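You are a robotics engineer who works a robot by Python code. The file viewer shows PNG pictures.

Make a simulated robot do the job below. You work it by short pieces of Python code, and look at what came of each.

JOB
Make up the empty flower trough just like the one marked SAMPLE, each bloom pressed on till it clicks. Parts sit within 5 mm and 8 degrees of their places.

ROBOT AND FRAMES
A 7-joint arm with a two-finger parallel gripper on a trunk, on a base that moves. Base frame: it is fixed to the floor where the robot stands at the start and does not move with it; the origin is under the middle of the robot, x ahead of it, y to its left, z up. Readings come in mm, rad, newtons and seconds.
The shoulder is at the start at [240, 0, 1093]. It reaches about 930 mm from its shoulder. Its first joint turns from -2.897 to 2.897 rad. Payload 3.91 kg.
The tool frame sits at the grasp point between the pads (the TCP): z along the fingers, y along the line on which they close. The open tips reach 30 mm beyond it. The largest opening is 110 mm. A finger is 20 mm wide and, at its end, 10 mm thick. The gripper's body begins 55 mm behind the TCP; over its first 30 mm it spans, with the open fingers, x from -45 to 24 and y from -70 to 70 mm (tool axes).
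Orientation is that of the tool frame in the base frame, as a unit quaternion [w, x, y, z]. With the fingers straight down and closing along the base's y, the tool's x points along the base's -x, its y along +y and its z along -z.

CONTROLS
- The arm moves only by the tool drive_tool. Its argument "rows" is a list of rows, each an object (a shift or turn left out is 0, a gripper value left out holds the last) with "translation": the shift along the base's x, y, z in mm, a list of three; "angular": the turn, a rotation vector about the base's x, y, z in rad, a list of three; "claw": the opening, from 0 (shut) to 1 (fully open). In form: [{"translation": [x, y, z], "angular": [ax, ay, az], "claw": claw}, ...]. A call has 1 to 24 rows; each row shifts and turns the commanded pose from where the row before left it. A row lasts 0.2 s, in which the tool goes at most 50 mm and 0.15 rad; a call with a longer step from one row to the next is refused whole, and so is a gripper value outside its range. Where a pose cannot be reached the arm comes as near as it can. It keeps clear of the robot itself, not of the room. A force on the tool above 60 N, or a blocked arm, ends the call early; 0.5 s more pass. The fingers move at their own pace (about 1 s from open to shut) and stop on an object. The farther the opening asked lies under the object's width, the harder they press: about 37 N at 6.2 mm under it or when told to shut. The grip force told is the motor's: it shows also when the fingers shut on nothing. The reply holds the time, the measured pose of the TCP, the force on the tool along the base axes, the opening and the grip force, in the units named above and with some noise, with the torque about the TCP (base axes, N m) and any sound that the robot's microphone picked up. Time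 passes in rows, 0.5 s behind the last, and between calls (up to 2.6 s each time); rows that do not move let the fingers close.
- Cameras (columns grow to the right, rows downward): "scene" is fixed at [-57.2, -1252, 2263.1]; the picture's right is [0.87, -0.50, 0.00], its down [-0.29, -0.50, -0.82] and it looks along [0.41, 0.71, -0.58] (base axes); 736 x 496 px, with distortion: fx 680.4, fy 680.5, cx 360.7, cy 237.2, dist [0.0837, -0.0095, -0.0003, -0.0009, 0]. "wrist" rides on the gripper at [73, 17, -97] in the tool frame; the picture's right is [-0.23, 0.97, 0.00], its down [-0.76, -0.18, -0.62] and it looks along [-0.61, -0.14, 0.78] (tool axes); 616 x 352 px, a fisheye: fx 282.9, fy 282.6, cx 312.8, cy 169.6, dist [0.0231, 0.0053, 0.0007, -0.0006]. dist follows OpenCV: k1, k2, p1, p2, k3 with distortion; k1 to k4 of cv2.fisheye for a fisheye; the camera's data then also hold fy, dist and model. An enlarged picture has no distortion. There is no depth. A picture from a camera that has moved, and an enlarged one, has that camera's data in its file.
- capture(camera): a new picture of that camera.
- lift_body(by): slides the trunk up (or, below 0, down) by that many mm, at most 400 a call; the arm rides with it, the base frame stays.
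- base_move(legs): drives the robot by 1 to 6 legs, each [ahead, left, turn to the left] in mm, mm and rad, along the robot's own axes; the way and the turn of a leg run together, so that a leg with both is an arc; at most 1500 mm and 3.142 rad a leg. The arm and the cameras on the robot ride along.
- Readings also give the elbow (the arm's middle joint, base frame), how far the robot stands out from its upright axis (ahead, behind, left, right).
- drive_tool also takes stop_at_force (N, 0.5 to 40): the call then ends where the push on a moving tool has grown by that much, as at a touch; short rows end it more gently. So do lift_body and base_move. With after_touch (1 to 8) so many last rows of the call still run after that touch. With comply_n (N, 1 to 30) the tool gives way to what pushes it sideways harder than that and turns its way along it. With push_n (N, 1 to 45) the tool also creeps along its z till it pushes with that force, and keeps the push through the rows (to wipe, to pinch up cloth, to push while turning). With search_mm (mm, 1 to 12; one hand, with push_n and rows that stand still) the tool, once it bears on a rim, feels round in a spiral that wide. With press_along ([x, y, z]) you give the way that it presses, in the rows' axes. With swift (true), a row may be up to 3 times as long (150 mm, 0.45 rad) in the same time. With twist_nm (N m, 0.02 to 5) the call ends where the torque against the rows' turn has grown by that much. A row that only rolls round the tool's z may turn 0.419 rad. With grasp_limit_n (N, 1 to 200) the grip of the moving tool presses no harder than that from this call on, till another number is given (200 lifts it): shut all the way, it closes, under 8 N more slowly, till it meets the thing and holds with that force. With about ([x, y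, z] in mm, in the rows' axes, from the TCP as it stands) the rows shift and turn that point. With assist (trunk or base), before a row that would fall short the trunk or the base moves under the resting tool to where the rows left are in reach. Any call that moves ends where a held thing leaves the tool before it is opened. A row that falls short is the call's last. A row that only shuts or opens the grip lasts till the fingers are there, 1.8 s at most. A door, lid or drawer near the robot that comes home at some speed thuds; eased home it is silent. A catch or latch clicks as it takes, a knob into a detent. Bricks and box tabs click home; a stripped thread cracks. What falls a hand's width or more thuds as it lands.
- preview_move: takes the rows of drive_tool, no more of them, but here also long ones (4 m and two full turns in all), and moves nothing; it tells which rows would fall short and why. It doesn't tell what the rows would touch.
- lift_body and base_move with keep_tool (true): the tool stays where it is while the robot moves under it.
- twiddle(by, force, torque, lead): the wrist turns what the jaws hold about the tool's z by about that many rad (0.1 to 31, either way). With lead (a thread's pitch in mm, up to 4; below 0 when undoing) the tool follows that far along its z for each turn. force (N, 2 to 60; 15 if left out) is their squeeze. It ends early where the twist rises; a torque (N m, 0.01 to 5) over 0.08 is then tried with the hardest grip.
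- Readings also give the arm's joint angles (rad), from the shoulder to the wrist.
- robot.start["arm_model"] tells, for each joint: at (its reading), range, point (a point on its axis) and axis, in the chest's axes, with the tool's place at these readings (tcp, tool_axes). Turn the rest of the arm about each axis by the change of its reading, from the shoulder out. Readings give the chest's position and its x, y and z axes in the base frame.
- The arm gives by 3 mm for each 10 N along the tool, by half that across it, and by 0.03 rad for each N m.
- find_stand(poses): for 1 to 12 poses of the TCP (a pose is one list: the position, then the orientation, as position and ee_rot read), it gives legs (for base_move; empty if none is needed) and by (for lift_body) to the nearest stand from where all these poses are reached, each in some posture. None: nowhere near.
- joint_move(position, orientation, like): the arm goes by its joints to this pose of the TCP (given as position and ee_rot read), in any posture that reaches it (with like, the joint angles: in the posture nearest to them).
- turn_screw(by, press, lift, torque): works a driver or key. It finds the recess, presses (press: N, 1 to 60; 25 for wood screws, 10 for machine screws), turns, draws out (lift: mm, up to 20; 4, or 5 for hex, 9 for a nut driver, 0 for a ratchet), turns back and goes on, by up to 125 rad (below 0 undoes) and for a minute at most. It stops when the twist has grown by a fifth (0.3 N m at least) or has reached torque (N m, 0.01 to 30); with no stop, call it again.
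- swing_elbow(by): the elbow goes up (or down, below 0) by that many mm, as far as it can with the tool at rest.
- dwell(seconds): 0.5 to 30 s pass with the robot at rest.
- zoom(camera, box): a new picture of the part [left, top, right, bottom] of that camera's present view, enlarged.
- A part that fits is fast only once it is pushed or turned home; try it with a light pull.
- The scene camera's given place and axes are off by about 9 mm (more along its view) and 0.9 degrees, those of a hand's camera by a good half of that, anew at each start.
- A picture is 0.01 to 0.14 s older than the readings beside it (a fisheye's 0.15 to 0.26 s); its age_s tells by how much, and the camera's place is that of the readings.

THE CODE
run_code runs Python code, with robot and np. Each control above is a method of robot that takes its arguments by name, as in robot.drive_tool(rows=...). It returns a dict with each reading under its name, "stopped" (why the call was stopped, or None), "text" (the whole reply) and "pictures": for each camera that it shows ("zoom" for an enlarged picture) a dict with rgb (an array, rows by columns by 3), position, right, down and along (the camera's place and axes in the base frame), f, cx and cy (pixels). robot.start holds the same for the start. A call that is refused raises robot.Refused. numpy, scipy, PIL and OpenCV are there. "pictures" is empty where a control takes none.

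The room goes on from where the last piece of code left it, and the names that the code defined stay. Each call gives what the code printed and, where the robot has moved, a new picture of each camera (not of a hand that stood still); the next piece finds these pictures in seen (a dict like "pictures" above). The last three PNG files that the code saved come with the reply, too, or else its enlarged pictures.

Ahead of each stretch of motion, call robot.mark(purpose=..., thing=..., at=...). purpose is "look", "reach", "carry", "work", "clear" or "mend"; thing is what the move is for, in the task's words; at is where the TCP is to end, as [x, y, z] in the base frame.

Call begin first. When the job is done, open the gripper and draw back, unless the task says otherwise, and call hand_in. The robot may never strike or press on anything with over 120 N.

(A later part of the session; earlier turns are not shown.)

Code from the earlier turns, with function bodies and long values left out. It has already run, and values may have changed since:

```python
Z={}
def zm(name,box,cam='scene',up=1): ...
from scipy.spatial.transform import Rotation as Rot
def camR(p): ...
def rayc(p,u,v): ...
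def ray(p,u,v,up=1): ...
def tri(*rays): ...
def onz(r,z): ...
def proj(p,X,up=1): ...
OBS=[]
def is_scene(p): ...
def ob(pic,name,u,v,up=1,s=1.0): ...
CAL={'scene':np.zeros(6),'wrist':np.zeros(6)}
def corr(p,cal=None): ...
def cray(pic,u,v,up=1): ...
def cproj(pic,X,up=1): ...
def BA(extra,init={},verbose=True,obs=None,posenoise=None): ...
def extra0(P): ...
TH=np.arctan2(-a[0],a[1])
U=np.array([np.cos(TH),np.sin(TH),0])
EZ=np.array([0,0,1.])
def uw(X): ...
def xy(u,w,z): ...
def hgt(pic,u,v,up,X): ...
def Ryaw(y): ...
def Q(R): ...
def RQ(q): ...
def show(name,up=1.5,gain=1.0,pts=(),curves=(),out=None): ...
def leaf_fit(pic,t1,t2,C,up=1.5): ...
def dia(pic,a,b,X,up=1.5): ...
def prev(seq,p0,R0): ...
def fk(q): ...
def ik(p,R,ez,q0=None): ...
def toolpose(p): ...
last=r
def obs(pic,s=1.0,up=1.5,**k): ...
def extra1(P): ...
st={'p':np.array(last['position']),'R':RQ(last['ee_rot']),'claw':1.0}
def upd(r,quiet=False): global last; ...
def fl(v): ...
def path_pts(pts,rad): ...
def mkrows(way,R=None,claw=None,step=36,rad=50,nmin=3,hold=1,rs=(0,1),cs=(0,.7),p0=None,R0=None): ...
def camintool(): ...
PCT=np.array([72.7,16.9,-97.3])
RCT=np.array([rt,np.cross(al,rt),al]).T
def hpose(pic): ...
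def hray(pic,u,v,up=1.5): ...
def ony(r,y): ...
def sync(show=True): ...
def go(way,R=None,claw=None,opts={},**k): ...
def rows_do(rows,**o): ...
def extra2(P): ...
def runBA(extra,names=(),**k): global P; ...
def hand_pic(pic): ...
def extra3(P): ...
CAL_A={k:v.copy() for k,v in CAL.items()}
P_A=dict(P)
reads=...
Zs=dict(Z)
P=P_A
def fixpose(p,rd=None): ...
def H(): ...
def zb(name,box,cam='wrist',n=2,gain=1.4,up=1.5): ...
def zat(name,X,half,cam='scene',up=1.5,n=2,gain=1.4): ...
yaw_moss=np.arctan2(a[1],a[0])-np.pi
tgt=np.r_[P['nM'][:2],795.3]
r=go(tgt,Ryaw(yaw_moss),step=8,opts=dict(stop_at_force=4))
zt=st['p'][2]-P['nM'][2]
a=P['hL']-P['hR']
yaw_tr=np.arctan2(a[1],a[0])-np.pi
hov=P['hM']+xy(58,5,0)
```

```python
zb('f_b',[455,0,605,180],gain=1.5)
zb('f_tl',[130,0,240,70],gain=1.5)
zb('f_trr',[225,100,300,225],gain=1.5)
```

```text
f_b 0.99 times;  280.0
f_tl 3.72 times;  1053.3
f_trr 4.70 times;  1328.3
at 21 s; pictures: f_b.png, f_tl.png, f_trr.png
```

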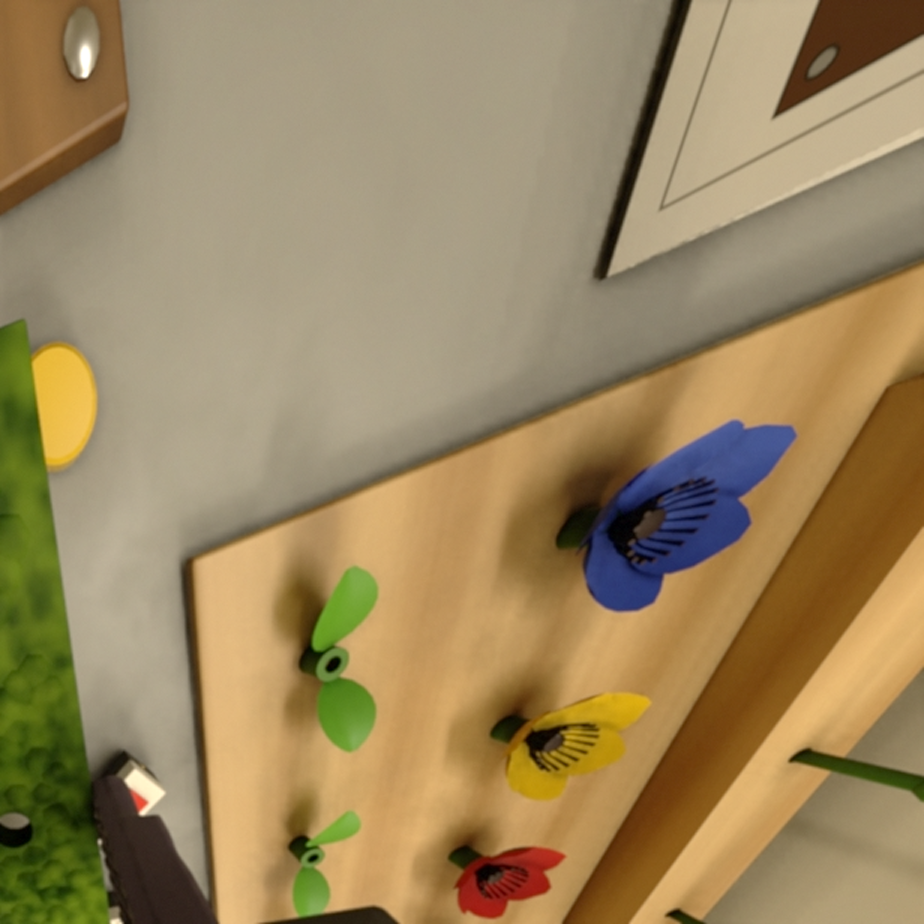

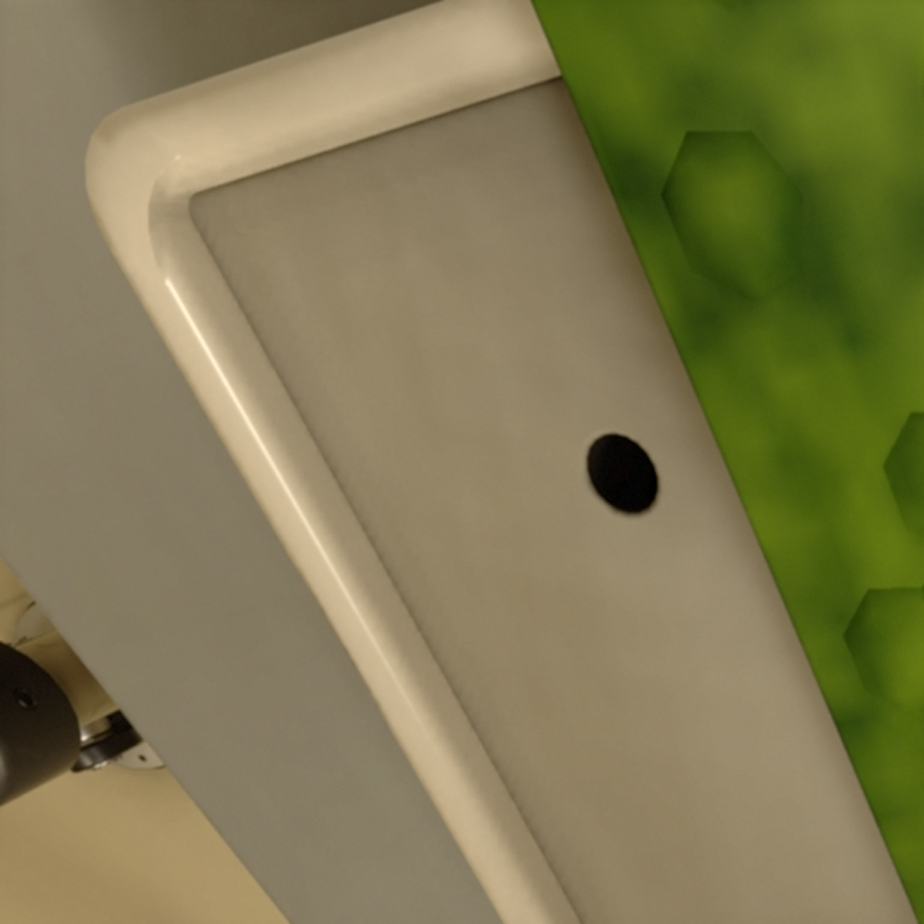

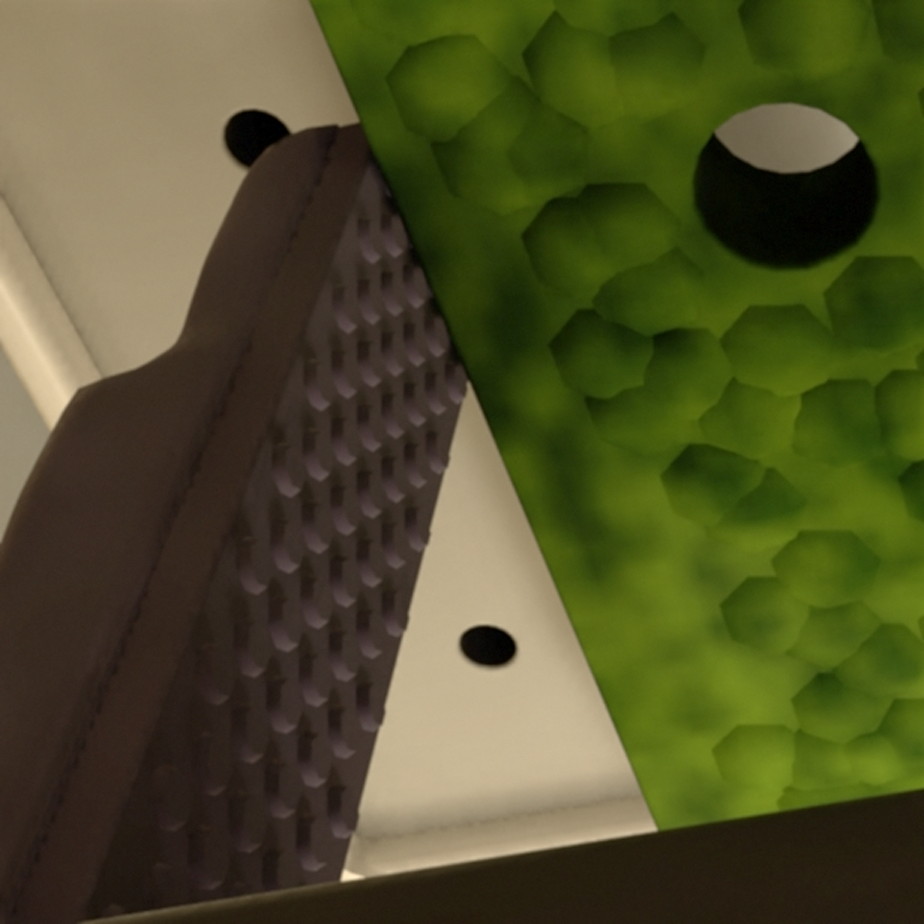

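```python
obs('f_tl',hL=(623,474)); obs('f_trr',hR=(488,645.5),oM=(786,187)); ob('f_trr','hM',257.5,140.5,1.5,2)
obs('f_b',s=1,l1=(332.5,664),l2=(313,857),bl=(649,524),rd=(491,884),cd1=(822,62),screw2=(81.5,43))
obs('f_tr',oL=(359,91)); obs('sc_t2',oM=(691,42),oR=(891,170.5),oc3=(1053.5,178),oc4=(888,269))
def extra4(P):
    return extra3(P)+list((P['oL']+P['oR']-2*P['oM'])/.05)+[(np.linalg.norm(P['oL']-P['oR'])-140)/.15]+list((P['hL']+P['hR']-2*P['hM'])/.05)+[(np.linalg.norm(P['hL']-P['hR'])-140)/.15]
for k,x in dict(oL=70,oM=0,oR=-70,oc3=-97,oc4=-97).items(): P[k]=st['p']+st['R'].apply([x,0,24])
OBS[:]=[o for o in OBS if o[1] not in('oc3','oc4')]
runBA(extra4,('hL','hM','hR','oL','oM','oR','l1','l2','l3','bl','rd','wh'),posenoise=(0.001,0.4))
inH=lambda X: st['R'].inv().apply(np.array(X)-st['p'])
print([inH(P[k]) for k in('oL','oM','oR')])
ax=(P['hL']-P['hR'])/140; ay=np.cross(EZ,ax)
for pic,uv in [('f_tl',(560,76)),('f_tl',(200,191)),('f_tl',(581,923)),('f_tl',(205,240)),('sc_t2',(372,144)),('sc_t2',(600,296)),('sc_t2',(300,182))]:
    X=onz(cray(pic,*uv,1.5),P['hM'][2])-P['hM']; print(X@ax,X@ay)
print(dia('f_trr',(460,645),(516,646),P['hR']),dia('f_trr',(693,187),(879,187),P['oM']))
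```

```text
scene [-0.11 -0.77 -0.16 -7.1  10.03  8.47] [0.12 0.11 0.12 2.57 3.03 2.89]
wrist [ 0.32 -0.14 -0.12  2.91  5.49  3.99] [0.15 0.11 0.11 0.41 0.5  0.63]
bl [1013.55  506.19  796.7 ] sd [0.55 0.61 0.82] uw [1124.66  136.57  796.7 ]
hL [720.9  465.3  812.99] sd [0.47 0.53 0.68] uw [835.26 196.3  812.99]
hM [737.24 397.25 812.98] sd [0.45 0.52 0.67] uw [827.81 126.71 812.98]
hR [753.58 329.2  812.97] sd [0.46 0.52 0.67] uw [820.36  57.12 812.97]
l1 [928.5  460.8  786.54] sd [0.44 0.53 0.74] uw [1029.31  122.36  786.54]
l2 [963.46 361.64 786.53] sd [0.48 0.51 0.74] uw [1028.95   17.23  786.53]
l3 [998.06 262.46 786.53] sd [0.57 0.53 0.74] uw [1028.25  -87.81  786.53]
oL [774.58 493.54 872.82] sd [0.47 0.51 0.93] uw [895.31 204.88 872.82]
oM [791.17 425.53 872.83] sd [0.42 0.51 0.68] uw [888.11 135.25 872.83]
oR [807.76 357.52 872.85] sd [0.47 0.51 0.79] uw [880.9   65.62 872.85]
rd [1065.88  354.59  796.73] sd [0.61 0.6  0.82] uw [1123.06  -23.8   796.73]
wh [1092.55  279.43  796.72] sd [0.68 0.6  0.82] uw [1122.96 -103.55  796.72]
rms 0.4948522179947445 [('f_b', 'rd', array([ 1.7, -3.1]))]
pose dev max [0.53 0.58 1.99 0.94 2.2  0.56] extra [
[array([71.37, -0.65, 22.89]), array([ 1.37, -0.61, 22.87]), array([-68.63,  -0.57,  22.86])]
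98.8600674932558 -10.493087024128029
98.89418531710679 25.59335536535792
28.795725921067397 27.638487969919773
95.64327704853132 27.541220104513968
98.80402097199236 -27.412536297703422
14.918833853348943 -28.118649337588238
99.00651921021799 -4.788774053757793
6.71 12.67
at 21 s; pictures: none, as the robot has not moved
```

```python
yaw_tr=np.arctan2(ax[1],ax[0])-np.pi; Rg=Ryaw(yaw_tr); mh=np.array([1.1,-.5,23.2])
tgt=P['hM']+[0,0,14+11]-Rg.apply(mh)
go([tgt+[0,0,22],tgt],Rg,step=18,rad=25,hold=2); print(tgt)
zb('g_m',[170,0,400,130],gain=1.5)
zat('sc_t3',P['hM'],26,n=2,gain=1.2)
```

```text
clock: 23.1 | position: [735.9, 395.9, 863.1] | ee_rot: [-0.002, 0.621, 0.784, -0.002] | wrist_force: [-0.3, -0.3, -0.1] | mean force: [0.17, 0.12, -0.19] | ft_torque: [-0.02, -0.04, -0.02] | opening: 52.5 | gripper_force: 17.9 | joint angles: [0.827, 1.787, -1.976, 2.445, -1.738, 1.147, 0.145] | elbow: [824.4, 77.7, 1220.5] | joints allow a turn about the tool's z of: [2.967, -3.142] | chest position: [402.3, 185.7, 1157.6]
H [735.64 395.71 863.01] uw [825.79 125.8  863.01] yaw(b) -96.45 tilt mrad [5.44 1.32]
[737.98 396.3  861.18]
g_m 2.21 times;  624.5
sc_t3 9.61 times;  6537.1
at 23 s; pictures: scene, wrist, g_m.png, sc_t3.png
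```

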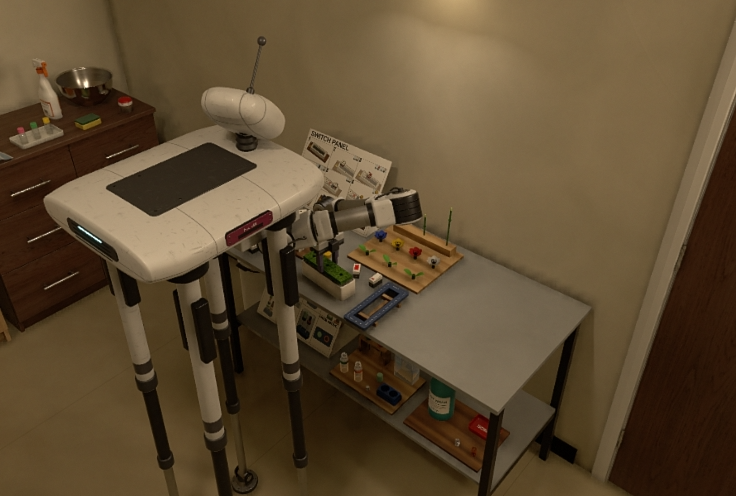

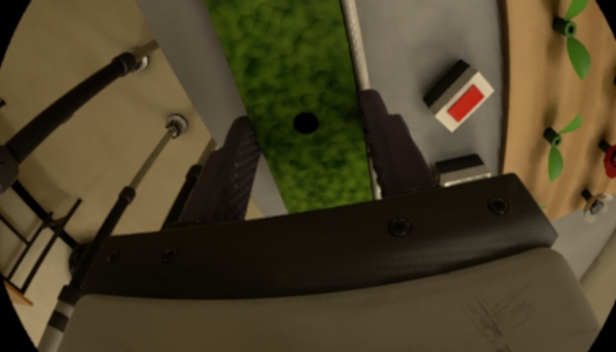

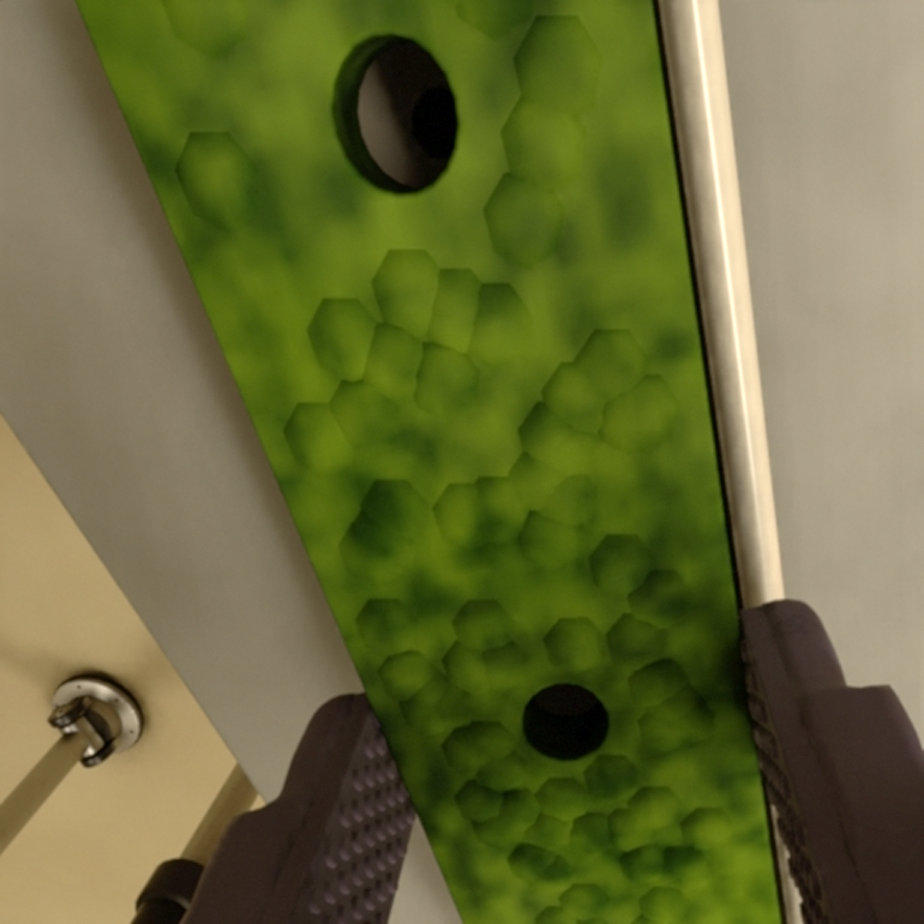

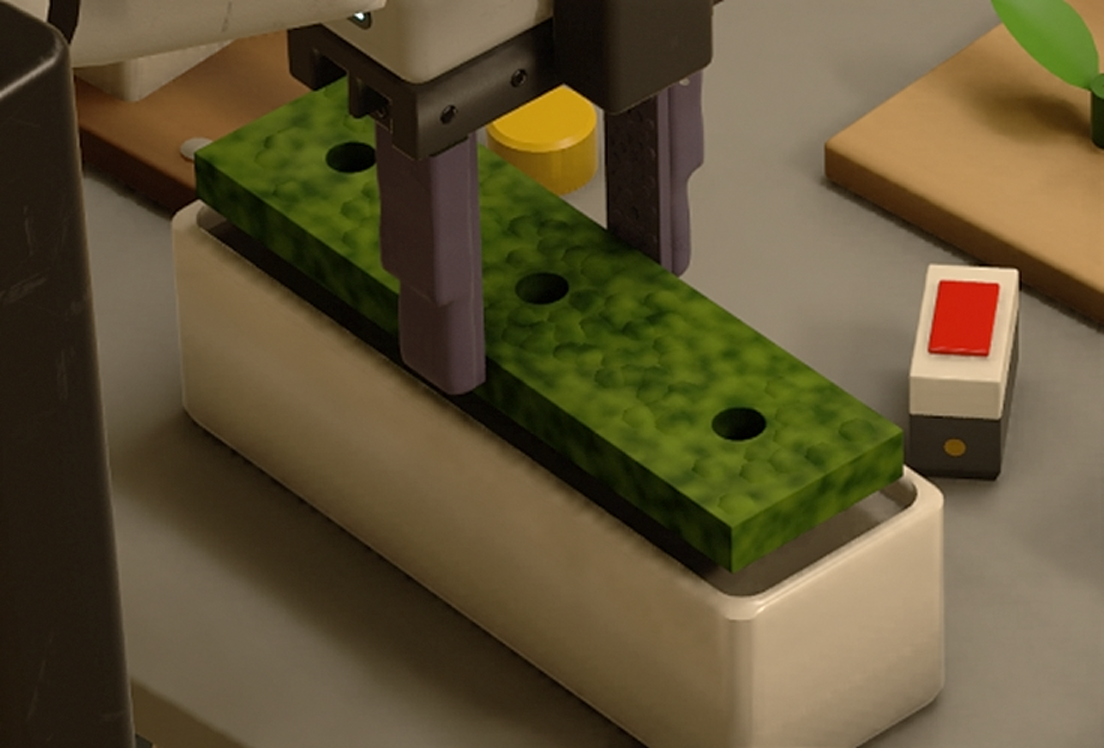

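```python
print(cproj('g_m',P['hL'],1.5), uw(onz(cray('g_m',440,122,1.5),813))-uw(P['hL']))
zt=st['p'][2]-23.2
for n,uv in dict(hL=(352,157),hM=(541.5,288),hR=(739,424)).items(): print(uw(onz(cray('sc_t3',*uv,1.5),zt)-P[n]))
print(uw(st['p']+st['R'].apply(mh)-P['hM']))
tgt=P['hM']+[0,0,14]-Rg.apply(mh)
r=go([tgt+[0,0,9],tgt+[0,0,-2.5]],Rg,step=3,rad=2,rs=(0,.4),opts=dict(stop_at_force=3)); print(tgt)
zb('g_m2',[170,0,400,130],gain=1.5)
zat('sc_t4',P['hM'],26,n=2,gain=1.2)
```

```text
[447.99 117.  ] [-1.12 -0.11  0.01]
[-1.6   0.1  26.82]
[-2.07  0.24 26.83]
[-2.43  0.18 26.84]
[-2.52  0.25 26.83]
clock: 24.7 | position: [738.5, 397.3, 856.7] | ee_rot: [-0.001, 0.618, 0.786, 0.001] | wrist_force: [-0.1, 0.4, 1.5] | ft_torque: [-0.07, -0.07, 0.03] | opening: 52.5 | gripper_force: 17.4 | joint angles: [0.824, 1.778, -1.991, 2.435, -1.761, 1.138, 0.136] | elbow: [827.5, 82.1, 1216.1] | joints allow a turn about the tool's z of: [2.967, -3.142] | chest position: [402.2, 185.7, 1157.5] | stopped in row 6: the force on the tool changed by as much as was asked; the commanded pose now lies on the row's line, as far along as the tool got
H [738.86 397.22 856.3 ] uw [829.33 126.14 856.3 ] yaw(b) -95.98 tilt mrad [ 0.07 -3.9 ]
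[737.98 396.3  850.18]
g_m2 2.21 times;  624.5
sc_t4 9.61 times;  6537.1
at 25 s; pictures: scene, wrist, g_m2.png, sc_t4.png
```

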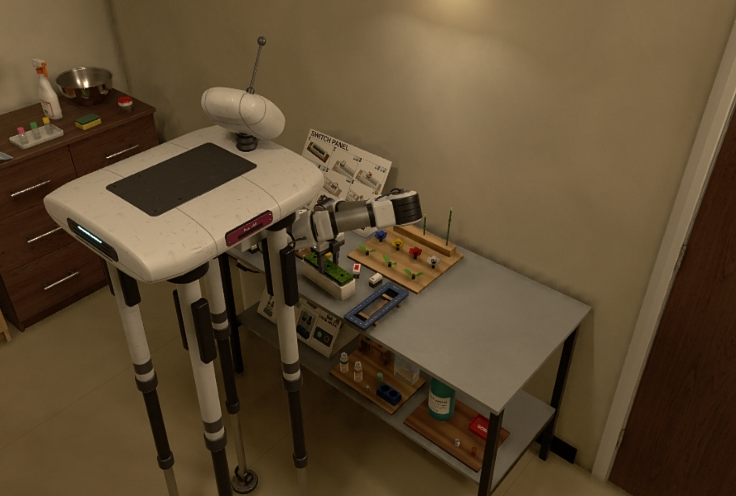

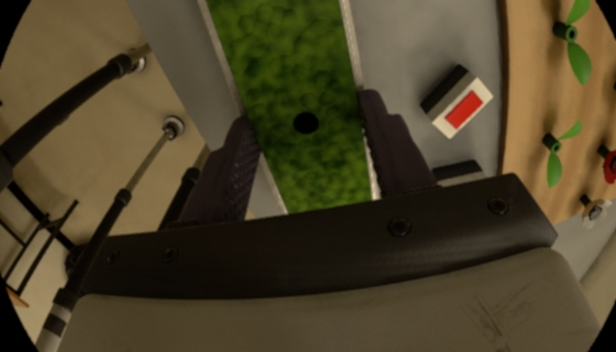

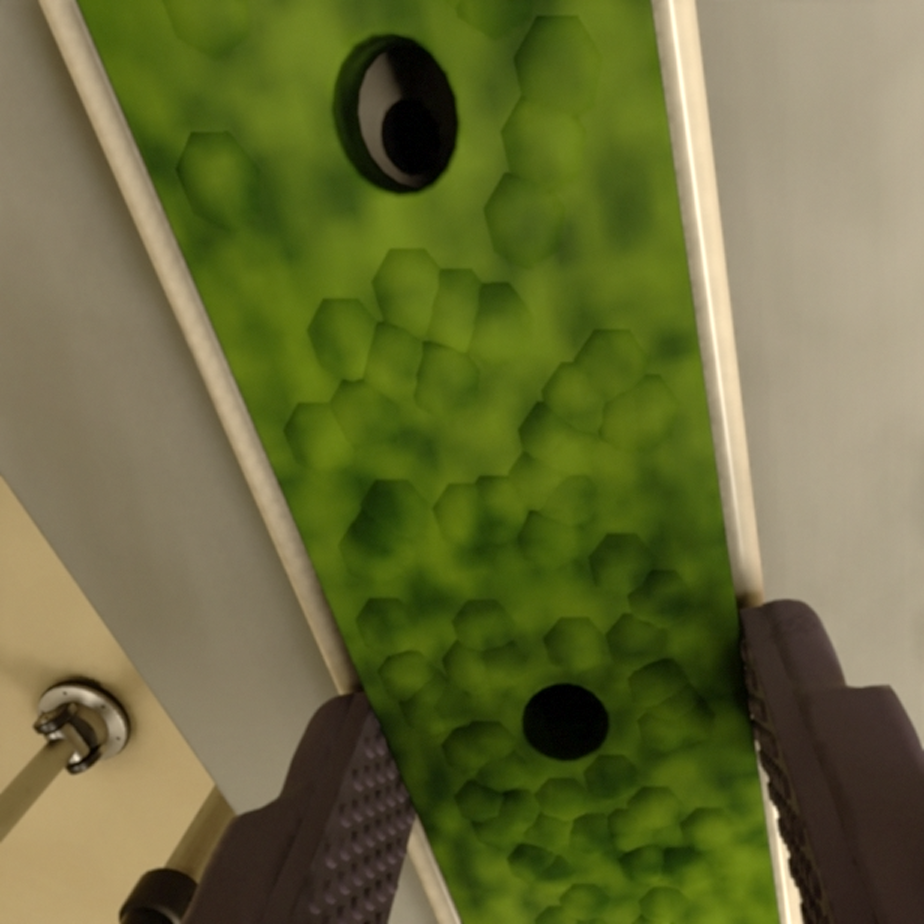

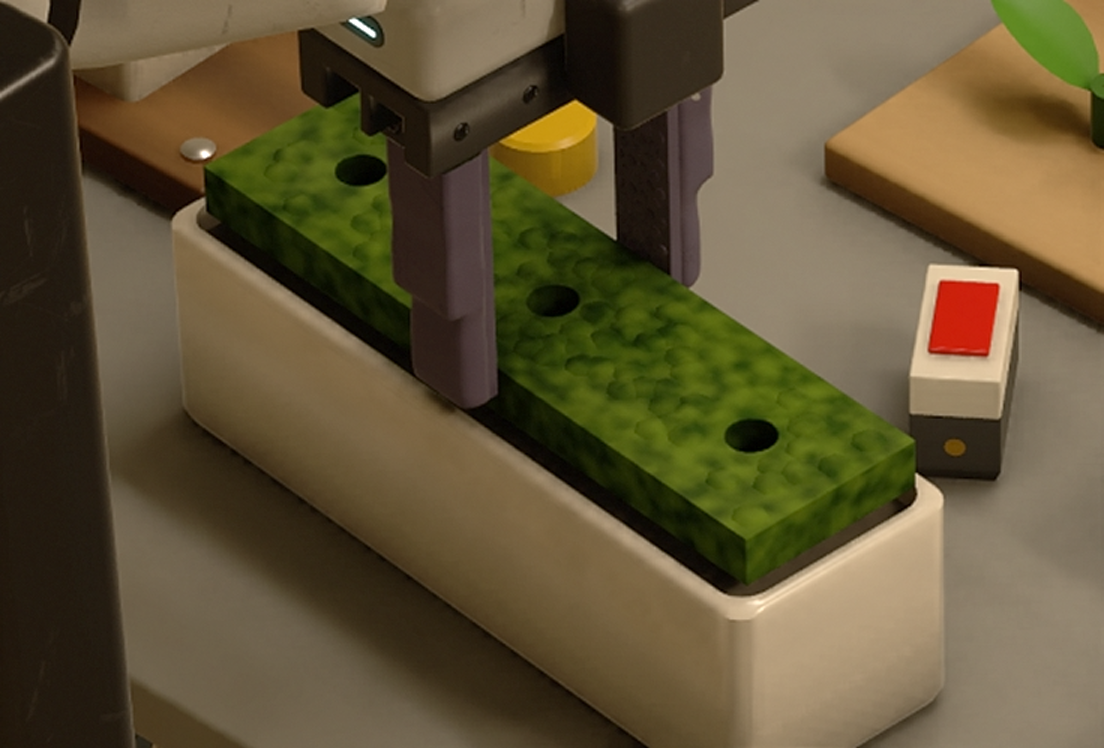

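```python
hl=onz(cray('g_m2',412,138,1.5),813); ml=onz(cray('g_m2',396,116,1.5),st['p'][2]-23.2); print('mossL - holeL',uw(ml-hl),uw(hl-P['hL']))
zt=st['p'][2]-23.2
for n,uv in dict(hL=(361.5,170),hM=(553,300.5),hR=(751.5,436)).items(): print(uw(onz(cray('sc_t4',*uv,1.5),zt)-P[n]))
```

```text
mossL - holeL [ 2.04  1.07 20.1 ] [-0.84 -0.15  0.01]
[ 2.39  1.19 20.1 ]
[ 2.39  0.99 20.11]
[ 2.32  0.76 20.12]
at 25 s; pictures: none, as the robot has not moved
```

```python
d=xy(-1.8,-0.8,0)
rows=[{'translation':fl(d*.5+[0,0,.5])},{'translation':fl(d*.5)}]+[{'translation':[0,0,-1.5]}]*6+[{'translation':[0,0,0]}]
r=rows_do(rows,stop_at_force=3.5)
zb('g_m3',[170,0,400,130],gain=1.5)
zat('sc_t5',P['hM'],26,n=2,gain=1.2)
```

```text
clock: 27.1 | position: [738.3, 395.3, 850.2] | ee_rot: [-0.002, 0.618, 0.786, 0.0] | wrist_force: [-0.2, -0.5, 0.1] | ft_torque: [-0.04, 0.0, 0.01] | opening: 52.5 | gripper_force: 18.1 | joint angles: [0.826, 1.77, -2.011, 2.433, -1.778, 1.133, 0.138] | elbow: [824.9, 80.5, 1210.8] | joints allow a turn about the tool's z of: [2.967, -3.142] | chest position: [402.3, 185.7, 1157.5] | stopped in row 9: the force on the tool changed by as much as was asked; the commanded pose now lies on the row's line, as far along as the tool got
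H [738.18 395.   850.39] uw [827.94 124.28 850.39] yaw(b) -96.0 tilt mrad [ 2.89 -2.66]
g_m3 2.21 times;  624.5
sc_t5 9.61 times;  6537.1
at 27 s; pictures: scene, wrist, g_m3.png, sc_t5.png
```

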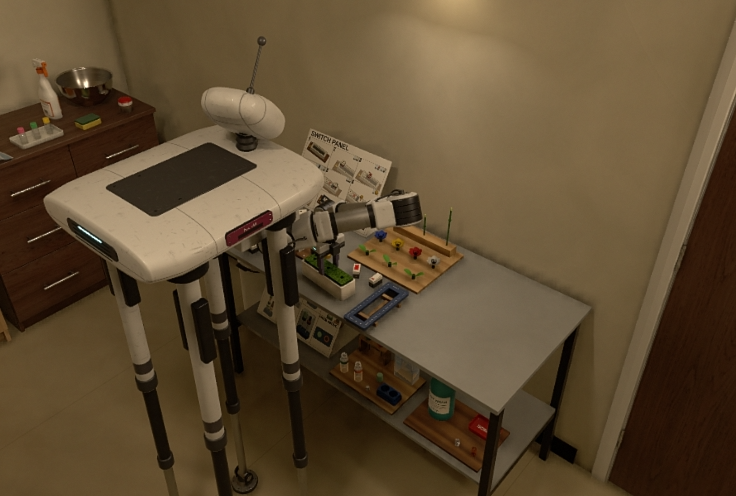

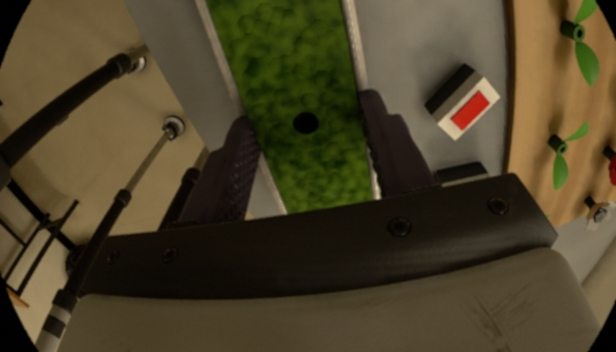

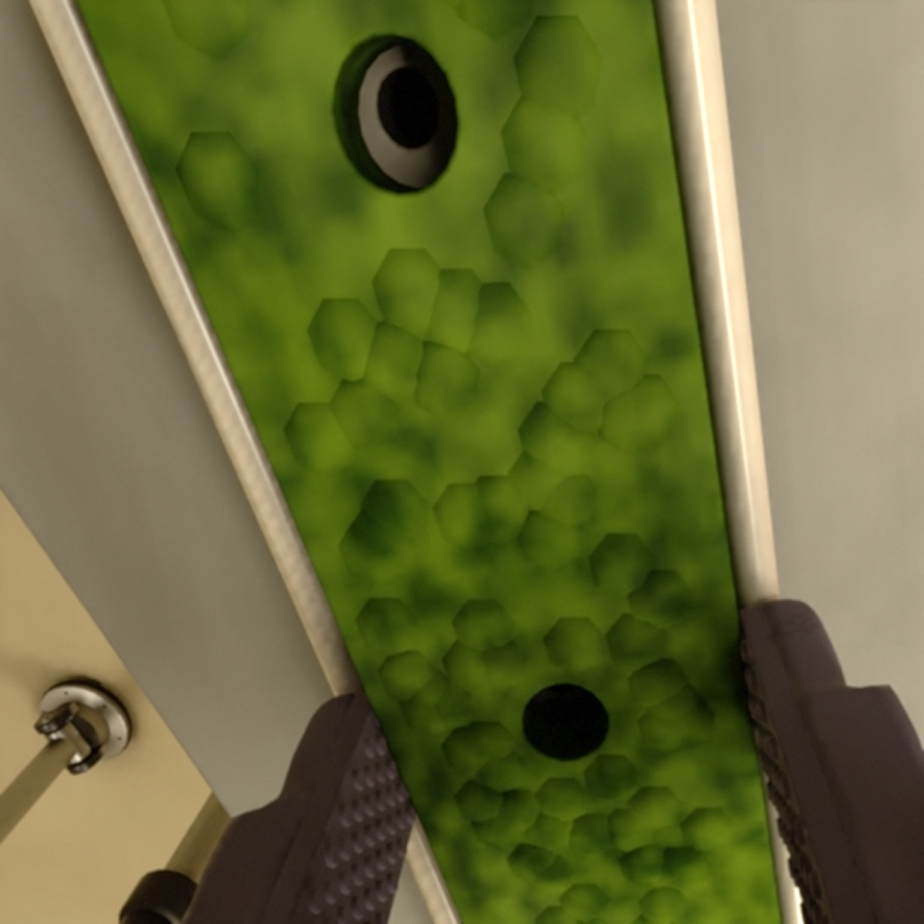

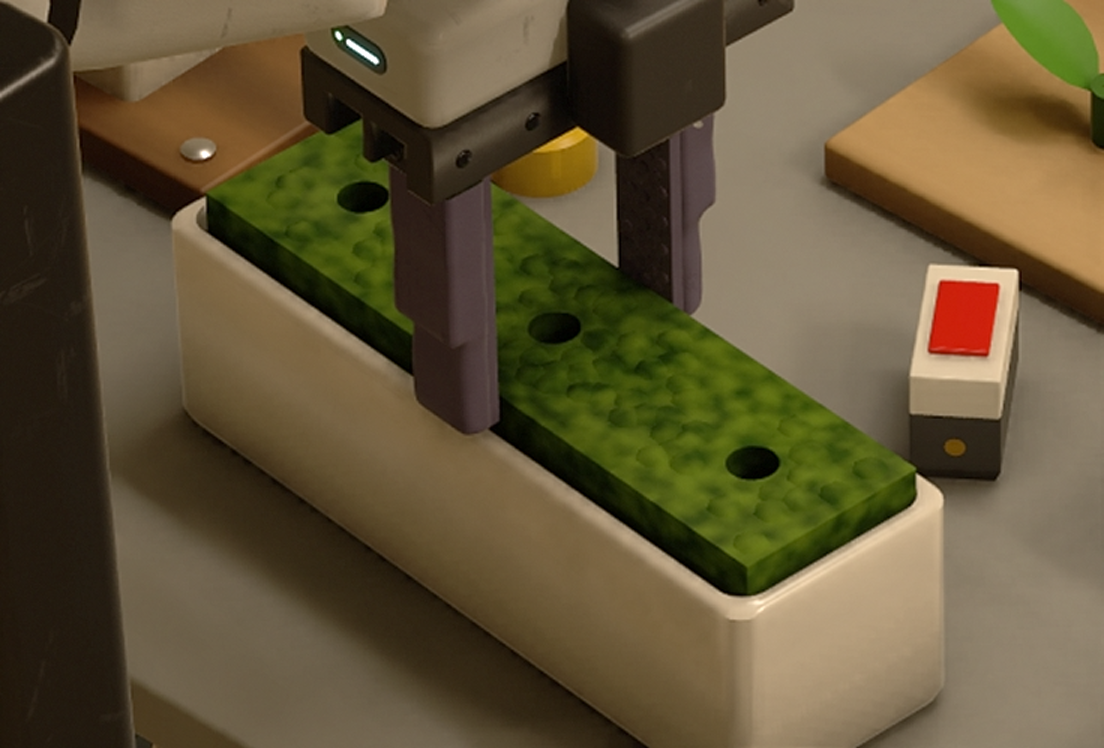

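```python
hl=onz(cray('g_m3',408.5,108.5,1.5),813); ml=onz(cray('g_m3',396,116,1.5),827); print('mossL - holeL',uw(ml-hl),uw(hl-P['hL']))
MH={}
for n,uv in dict(hL=(363,197),hM=(554.5,327.5),hR=(752.5,463)).items(): MH[n]=onz(cray('sc_t5',*uv,1.5),827); print(uw(MH[n]-P[n]))
zr=P['rkFR'][2]; print('rack top',zr,'board',P['bFL'][2],P['rkFRb'][2])
s2h=tri(cray('stems',517.5,541,1.5),cray('a_b1',651,787,1.5)); s2k=tri(cray('stems',525,434,1.5),cray('a_b1',685,862,1.5)); s3h=tri(cray('stems',787.5,666,1.5),cray('a_b1',357,838,1.5)); s1h=tri(cray('stems',260,420,1.5),cray('f_b',801,756,1.5))
for a in (s1h,s2h,s3h,s2k): print(uw(a[0]),a[1])
print(hgt('stems',534,293,1.5,s2k[0]))
robot.mark(purpose='clear',thing='moss mat',at=fl(st['p']+[0,0,60]))
upd(robot.drive_tool(rows=[{'claw':62/110}]),True); sync(False)
hov=np.r_[s2k[0][:2],947]
robot.mark(purpose='reach',thing='short stem',at=fl(np.r_[s2k[0][:2],878]))
go([st['p']+[0,0,100],hov+[0,0,35],hov],Ryaw(TH+np.radians(-12)),claw=26/110,step=36,rad=70,rs=(.1,.9),cs=(.35,1),hold=2)
zb('s2_w',[240,40,380,180],gain=1.8)
zat('s2_s',s2k[0]+[0,0,30],24,gain=1.4)
```

```text
mossL - holeL [ 0.48 -1.08 14.  ] [-0.74  0.15  0.01]
[ 0.52 -0.75 14.01]
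[ 0.65 -0.86 14.02]
[ 0.64 -0.92 14.03]
rack top 799.594748353674 board 769.0705471273454 769.3750648265022
[1154.47   62.45  855.02] [6.9, 6.9]
[1229.48   16.29  800.14] [0.4, 0.4]
[1228.78  -84.04  800.51] [0.1, 0.1]
[1229.81   16.35  839.51] [0.2, 0.2]
(np.float64(890.5), np.float64(0.1))
clock: 32.7 | position: [1151.9, 428.6, 948.5] | ee_rot: [0.002, -0.066, 0.998, 0.0] | wrist_force: [-0.3, 0.3, -0.6] | mean force: [0.08, -0.06, -0.05] | ft_torque: [-0.02, -0.03, 0.02] | opening: 26.5 | gripper_force: 0.0 | joint angles: [0.431, 1.637, -1.744, 0.819, -1.405, 1.489, -2.564] | elbow: [857.9, 219.1, 1176.2] | joints allow a turn about the tool's z of: [5.585, -0.349] | chest position: [402.3, 185.7, 1157.6]
H [1152.41  428.35  947.84] uw [1229.33   16.64  947.84] yaw(b) -11.99 tilt mrad [-4.33 -0.53]
s2_w 4.03 times;  1139.5
s2_s 10.41 times; 7082.0
at 33 s; pictures: scene, wrist, s2_w.png, s2_s.png
```

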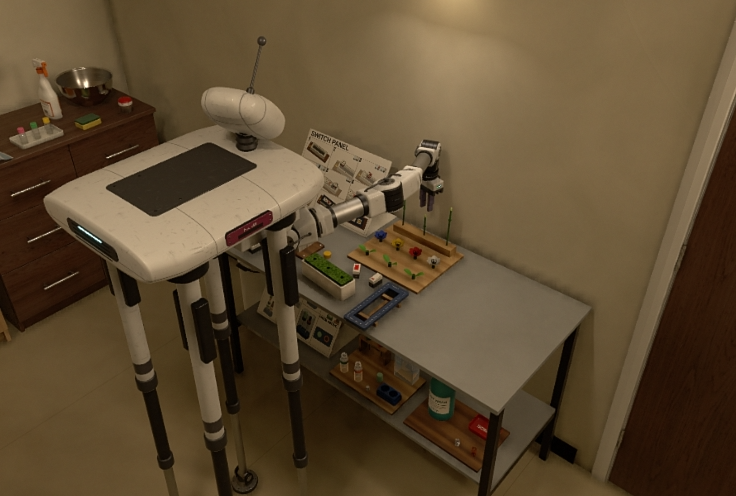

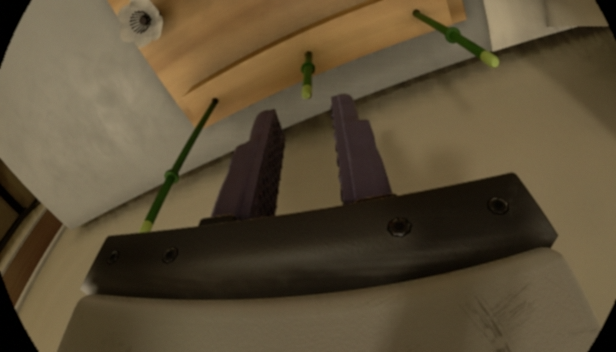

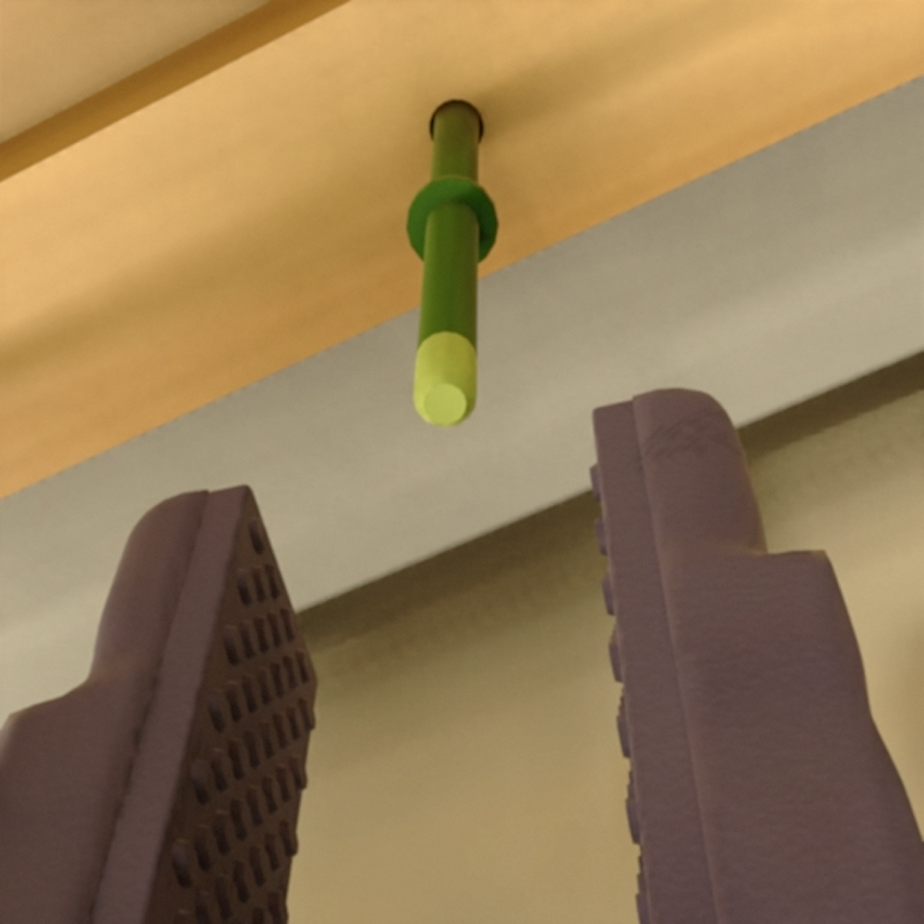

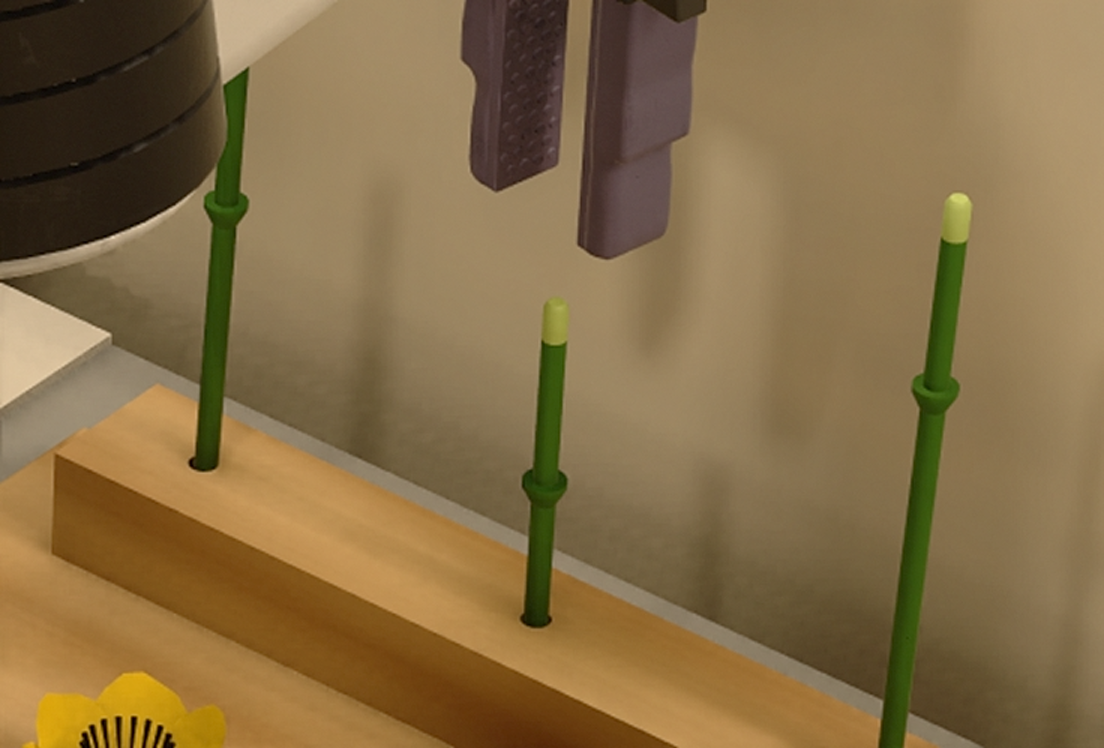

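```python
zb('s1_w',[405,0,510,80],gain=1.6)
zb('s3_w',[130,90,230,240],gain=1.6)
zat('sc_t6',P['hM'],26,n=2,gain=1.3)
```

```text
s1_w 3.59 times;  1016.8
s3_w 3.47 times;  982.0
sc_t6 9.61 times;  6537.1
at 33 s; pictures: s1_w.png, s3_w.png, sc_t6.png
```

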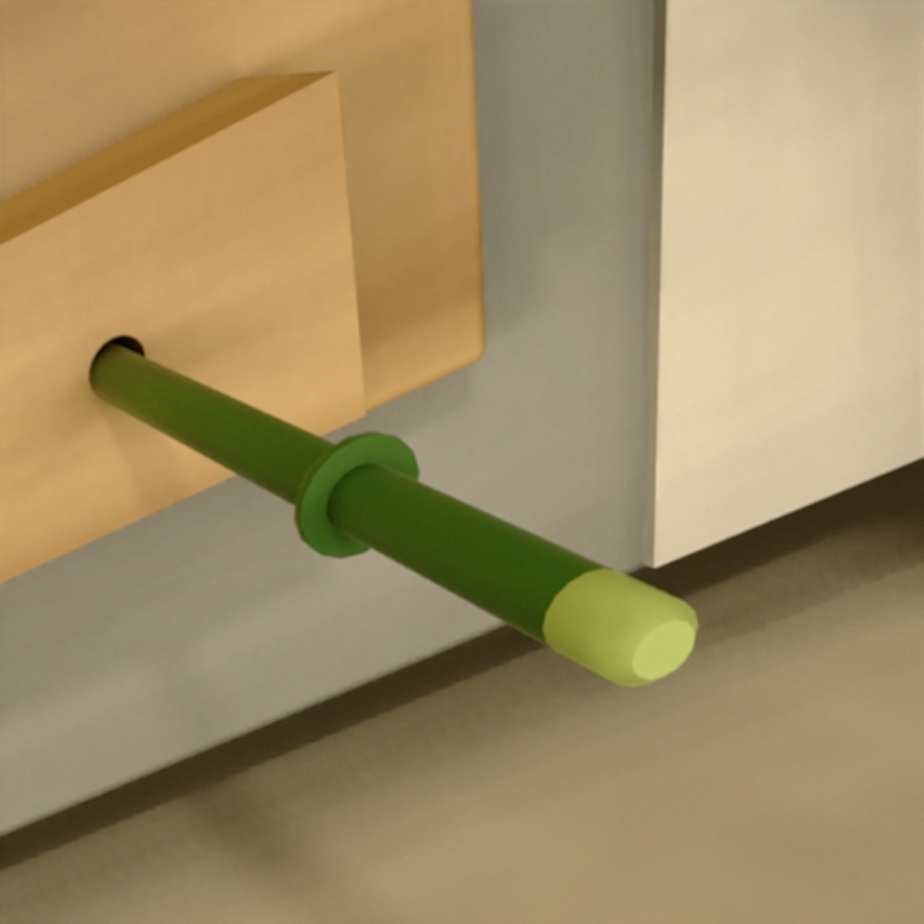

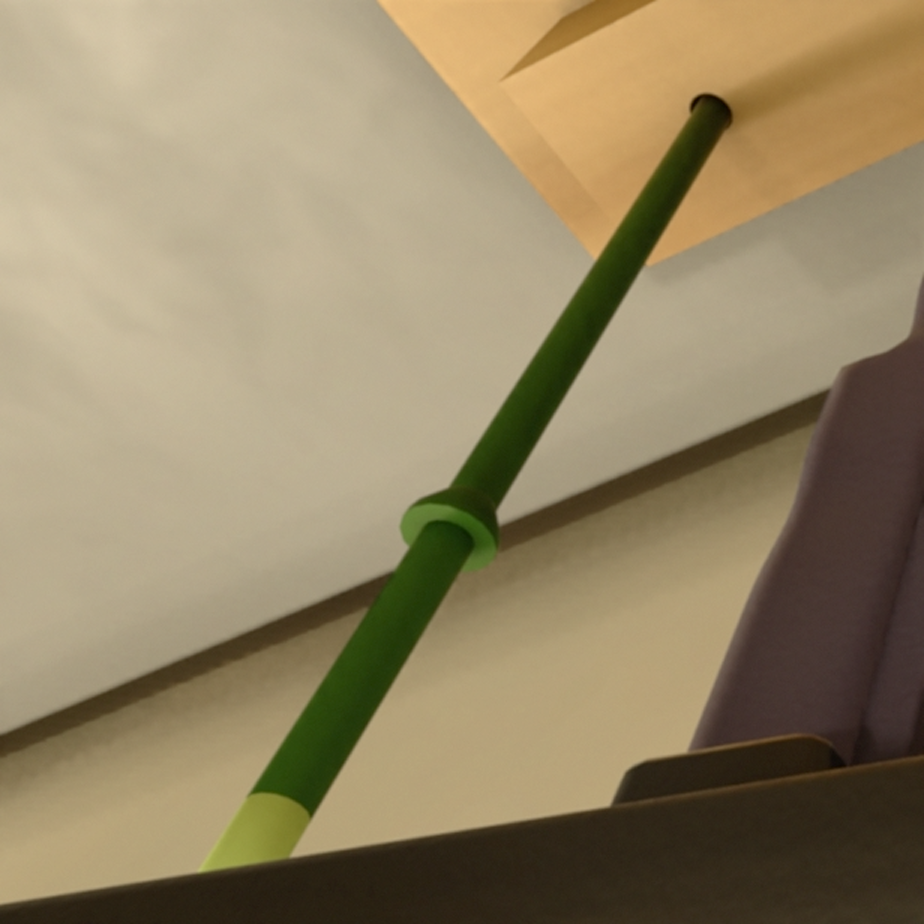

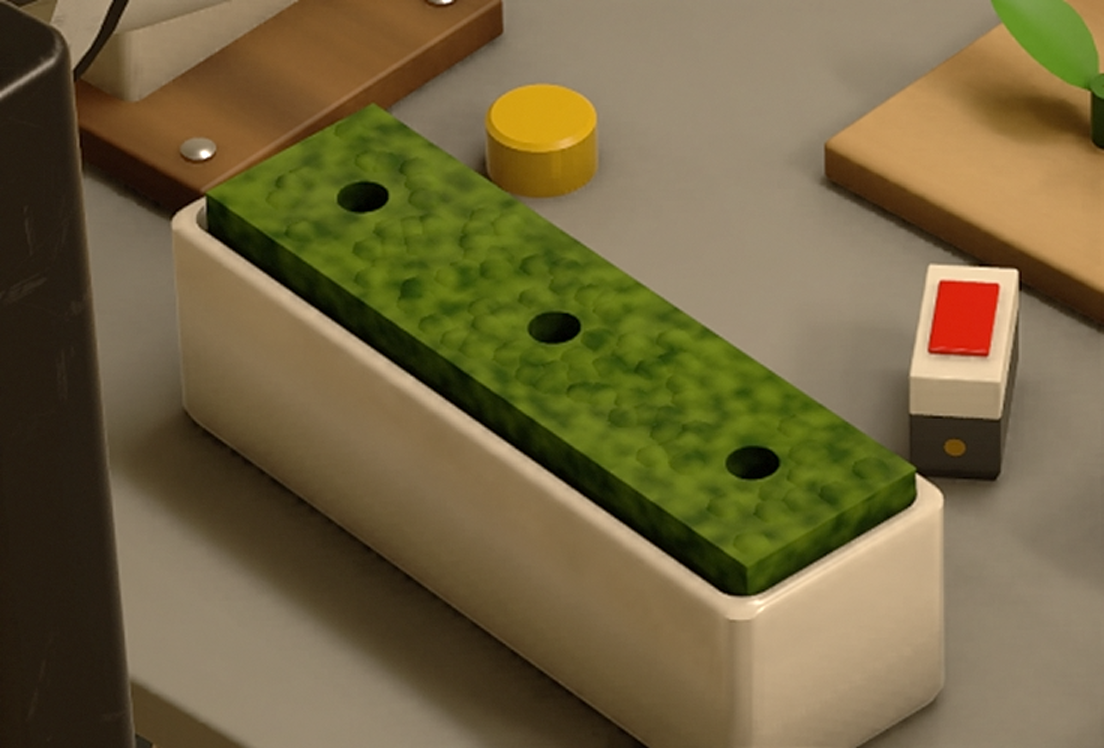

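```python
OBS[:]=[o for o in OBS if o[1] not in('s1t','s2t','s1h') and not (o[0]=='f_b' and o[1]=='rd')]
obs('s2_s',s2t=(556,300),s2k=(545,483),s2h=(536,620),s1k=(226.5,204),s1h=(203.5,463),s3k=(935.5,387),rkFL=(54,453),rkBL=(158,385),fingA=(496,191),fingB=(559,165))
obs('stems',s1t=(289,76),s3h=(787.5,666))
obs('s2_w',s2t=(445,404),s2k=(452.5,225),s2h=(456.5,128))
obs('s1_w',s1t=(664,650),s1k=(359.5,495),s1h=(117.5,366),rkFL=(336,72),rkBL=(366,412))
obs('s3_w',s3k=(448.5,537),s3h=(711,111),rkFR=(501,81),rkBR=(606,280) )
OBS.pop()
obs('a_b1',s2k=(685,862),s2h=(651,787),s3h=(357,838))
for k in ('s1t','s2t','s1k','s2k','s3k','s1h','s2h','s3h','rkFL','rkBL'): P[k]=tri(*[cray(o[0],o[2],o[3]) for o in OBS if o[1]==k])[0]
tA,RA=hpose('s2_w'); fA=tA+RA.apply([9.6,13.25+.7,29.5]); fB=tA+RA.apply([-9.6,13.25+.7,29.5]); P['fingA']=fA;P['fingB']=fB
print(cproj('s2_s',fA,1.5),cproj('s2_s',fB,1.5))
def extra5(P): return extra4(P)+[(P[k][2]-P['rkFR'][2])/.2 for k in('s1h','s2h','s3h','rkFL','rkBL')]+list((P['fingA']-fA)/.7)+list((P['fingB']-fB)/.7)
runBA(extra5,('s1t','s2t','s1k','s2k','s3k','s1h','s2h','s3h','hR','hM','hL'),posenoise=(0.001,0.4))
for s in '123':
    a=P[f's{s}k']-P[f's{s}h'];print(s,uw(a)/a[2]*1000)
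for s in '12':
    a=P[f's{s}t']-P[f's{s}k'];print(s,uw(a)/a[2]*1000,a[2])
```

```text
[490.38 186.77] [552.77 159.1 ]
scene [ 0.02 -0.75 -0.37 -7.92 12.74 10.88] [0.11 0.1  0.1  2.41 2.73 2.42]
wrist [ 0.26 -0.08 -0.12  2.75  5.53  3.9 ] [0.13 0.1  0.1  0.37 0.44 0.49]
hL [720.8  465.15 813.32] sd [0.45 0.48 0.57] uw [835.12 196.19 813.32]
hM [737.13 397.11 813.32] sd [0.43 0.48 0.57] uw [827.66 126.62 813.32]
hR [753.47 329.08 813.32] sd [0.45 0.48 0.57] uw [820.21  57.05 813.32]
s1h [1118.26  522.25  801.6 ] sd [0.48 0.52 0.64] uw [1228.68  116.56  801.6 ]
s1k [1121.37  522.07  875.34] sd [0.5  0.64 0.9 ] uw [1231.56  115.34  875.34]
s1t [1122.51  520.8   927.23] sd [0.61 0.95 1.19] uw [1232.2   113.76  927.23]
s2h [1151.64  427.85  801.59] sd [0.5  0.44 0.63] uw [1228.44   16.43  801.59]
s2k [1151.62  427.81  841.01] sd [0.5  0.42 0.72] uw [1228.41   16.4   841.01]
s2t [1151.39  427.77  892.2 ] sd [0.5  0.41 0.7 ] uw [1228.17   16.44  892.2 ]
s3h [1184.63  333.55  801.64] sd [0.56 0.47 0.63] uw [1227.86  -83.48  801.64]
s3k [1188.81  332.17  911.48] sd [0.52 0.47 0.6 ] uw [1231.33  -86.18  911.48]
rms 0.44943919830119655 []
pose dev max [0.64 0.67 2.37 1.17 1.99 0.91] extra [
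1 [  38.95  -16.46 1000.  ]
2 [  -0.73   -0.72 1000.  ]
3 [  31.59  -24.62 1000.  ]
1 [  12.49  -30.56 1000.  ] 51.893739203106065
2 [  -4.63    0.8  1000.  ] 51.196325533160575
at 33 s; pictures: none, as the robot has not moved
```

```python
print(inH(P['s2t']),inH(P['s2h']))
Rg=Ryaw(TH+np.radians(-12))
tgt=np.r_[P['s2t'][:2],878.5]
r=go(tgt,None,step=20,hold=2)
zb('s2_w2',[250,50,390,220],gain=2.2)
zat('s2_s2',P['s2k']+[0,0,0],18,gain=1.4)
```

```text
[ 1.34 -0.44 55.63] [  1.47  -0.39 146.24]
clock: 34.4 | position: [1151.9, 427.4, 877.7] | ee_rot: [0.001, -0.066, 0.998, 0.0] | wrist_force: [0.5, 0.4, -0.6] | mean force: [-0.22, -0.16, -0.12] | ft_torque: [-0.01, -0.03, 0.02] | opening: 26.5 | gripper_force: 0.2 | joint angles: [0.422, 1.541, -1.782, 0.799, -1.447, 1.396, -2.567] | elbow: [857.7, 221.7, 1139.0] | joints allow a turn about the tool's z of: [5.585, -0.349] | chest position: [402.3, 185.7, 1157.6]
H [1151.65  427.21  877.12] uw [1228.23   15.82  877.12] yaw(b) -12.02 tilt mrad [-3.17 -0.49]
s2_w2 3.38 times;  956.1
s2_s2 13.87 times; 9437.2
at 34 s; pictures: scene, wrist, s2_w2.png, s2_s2.png
```

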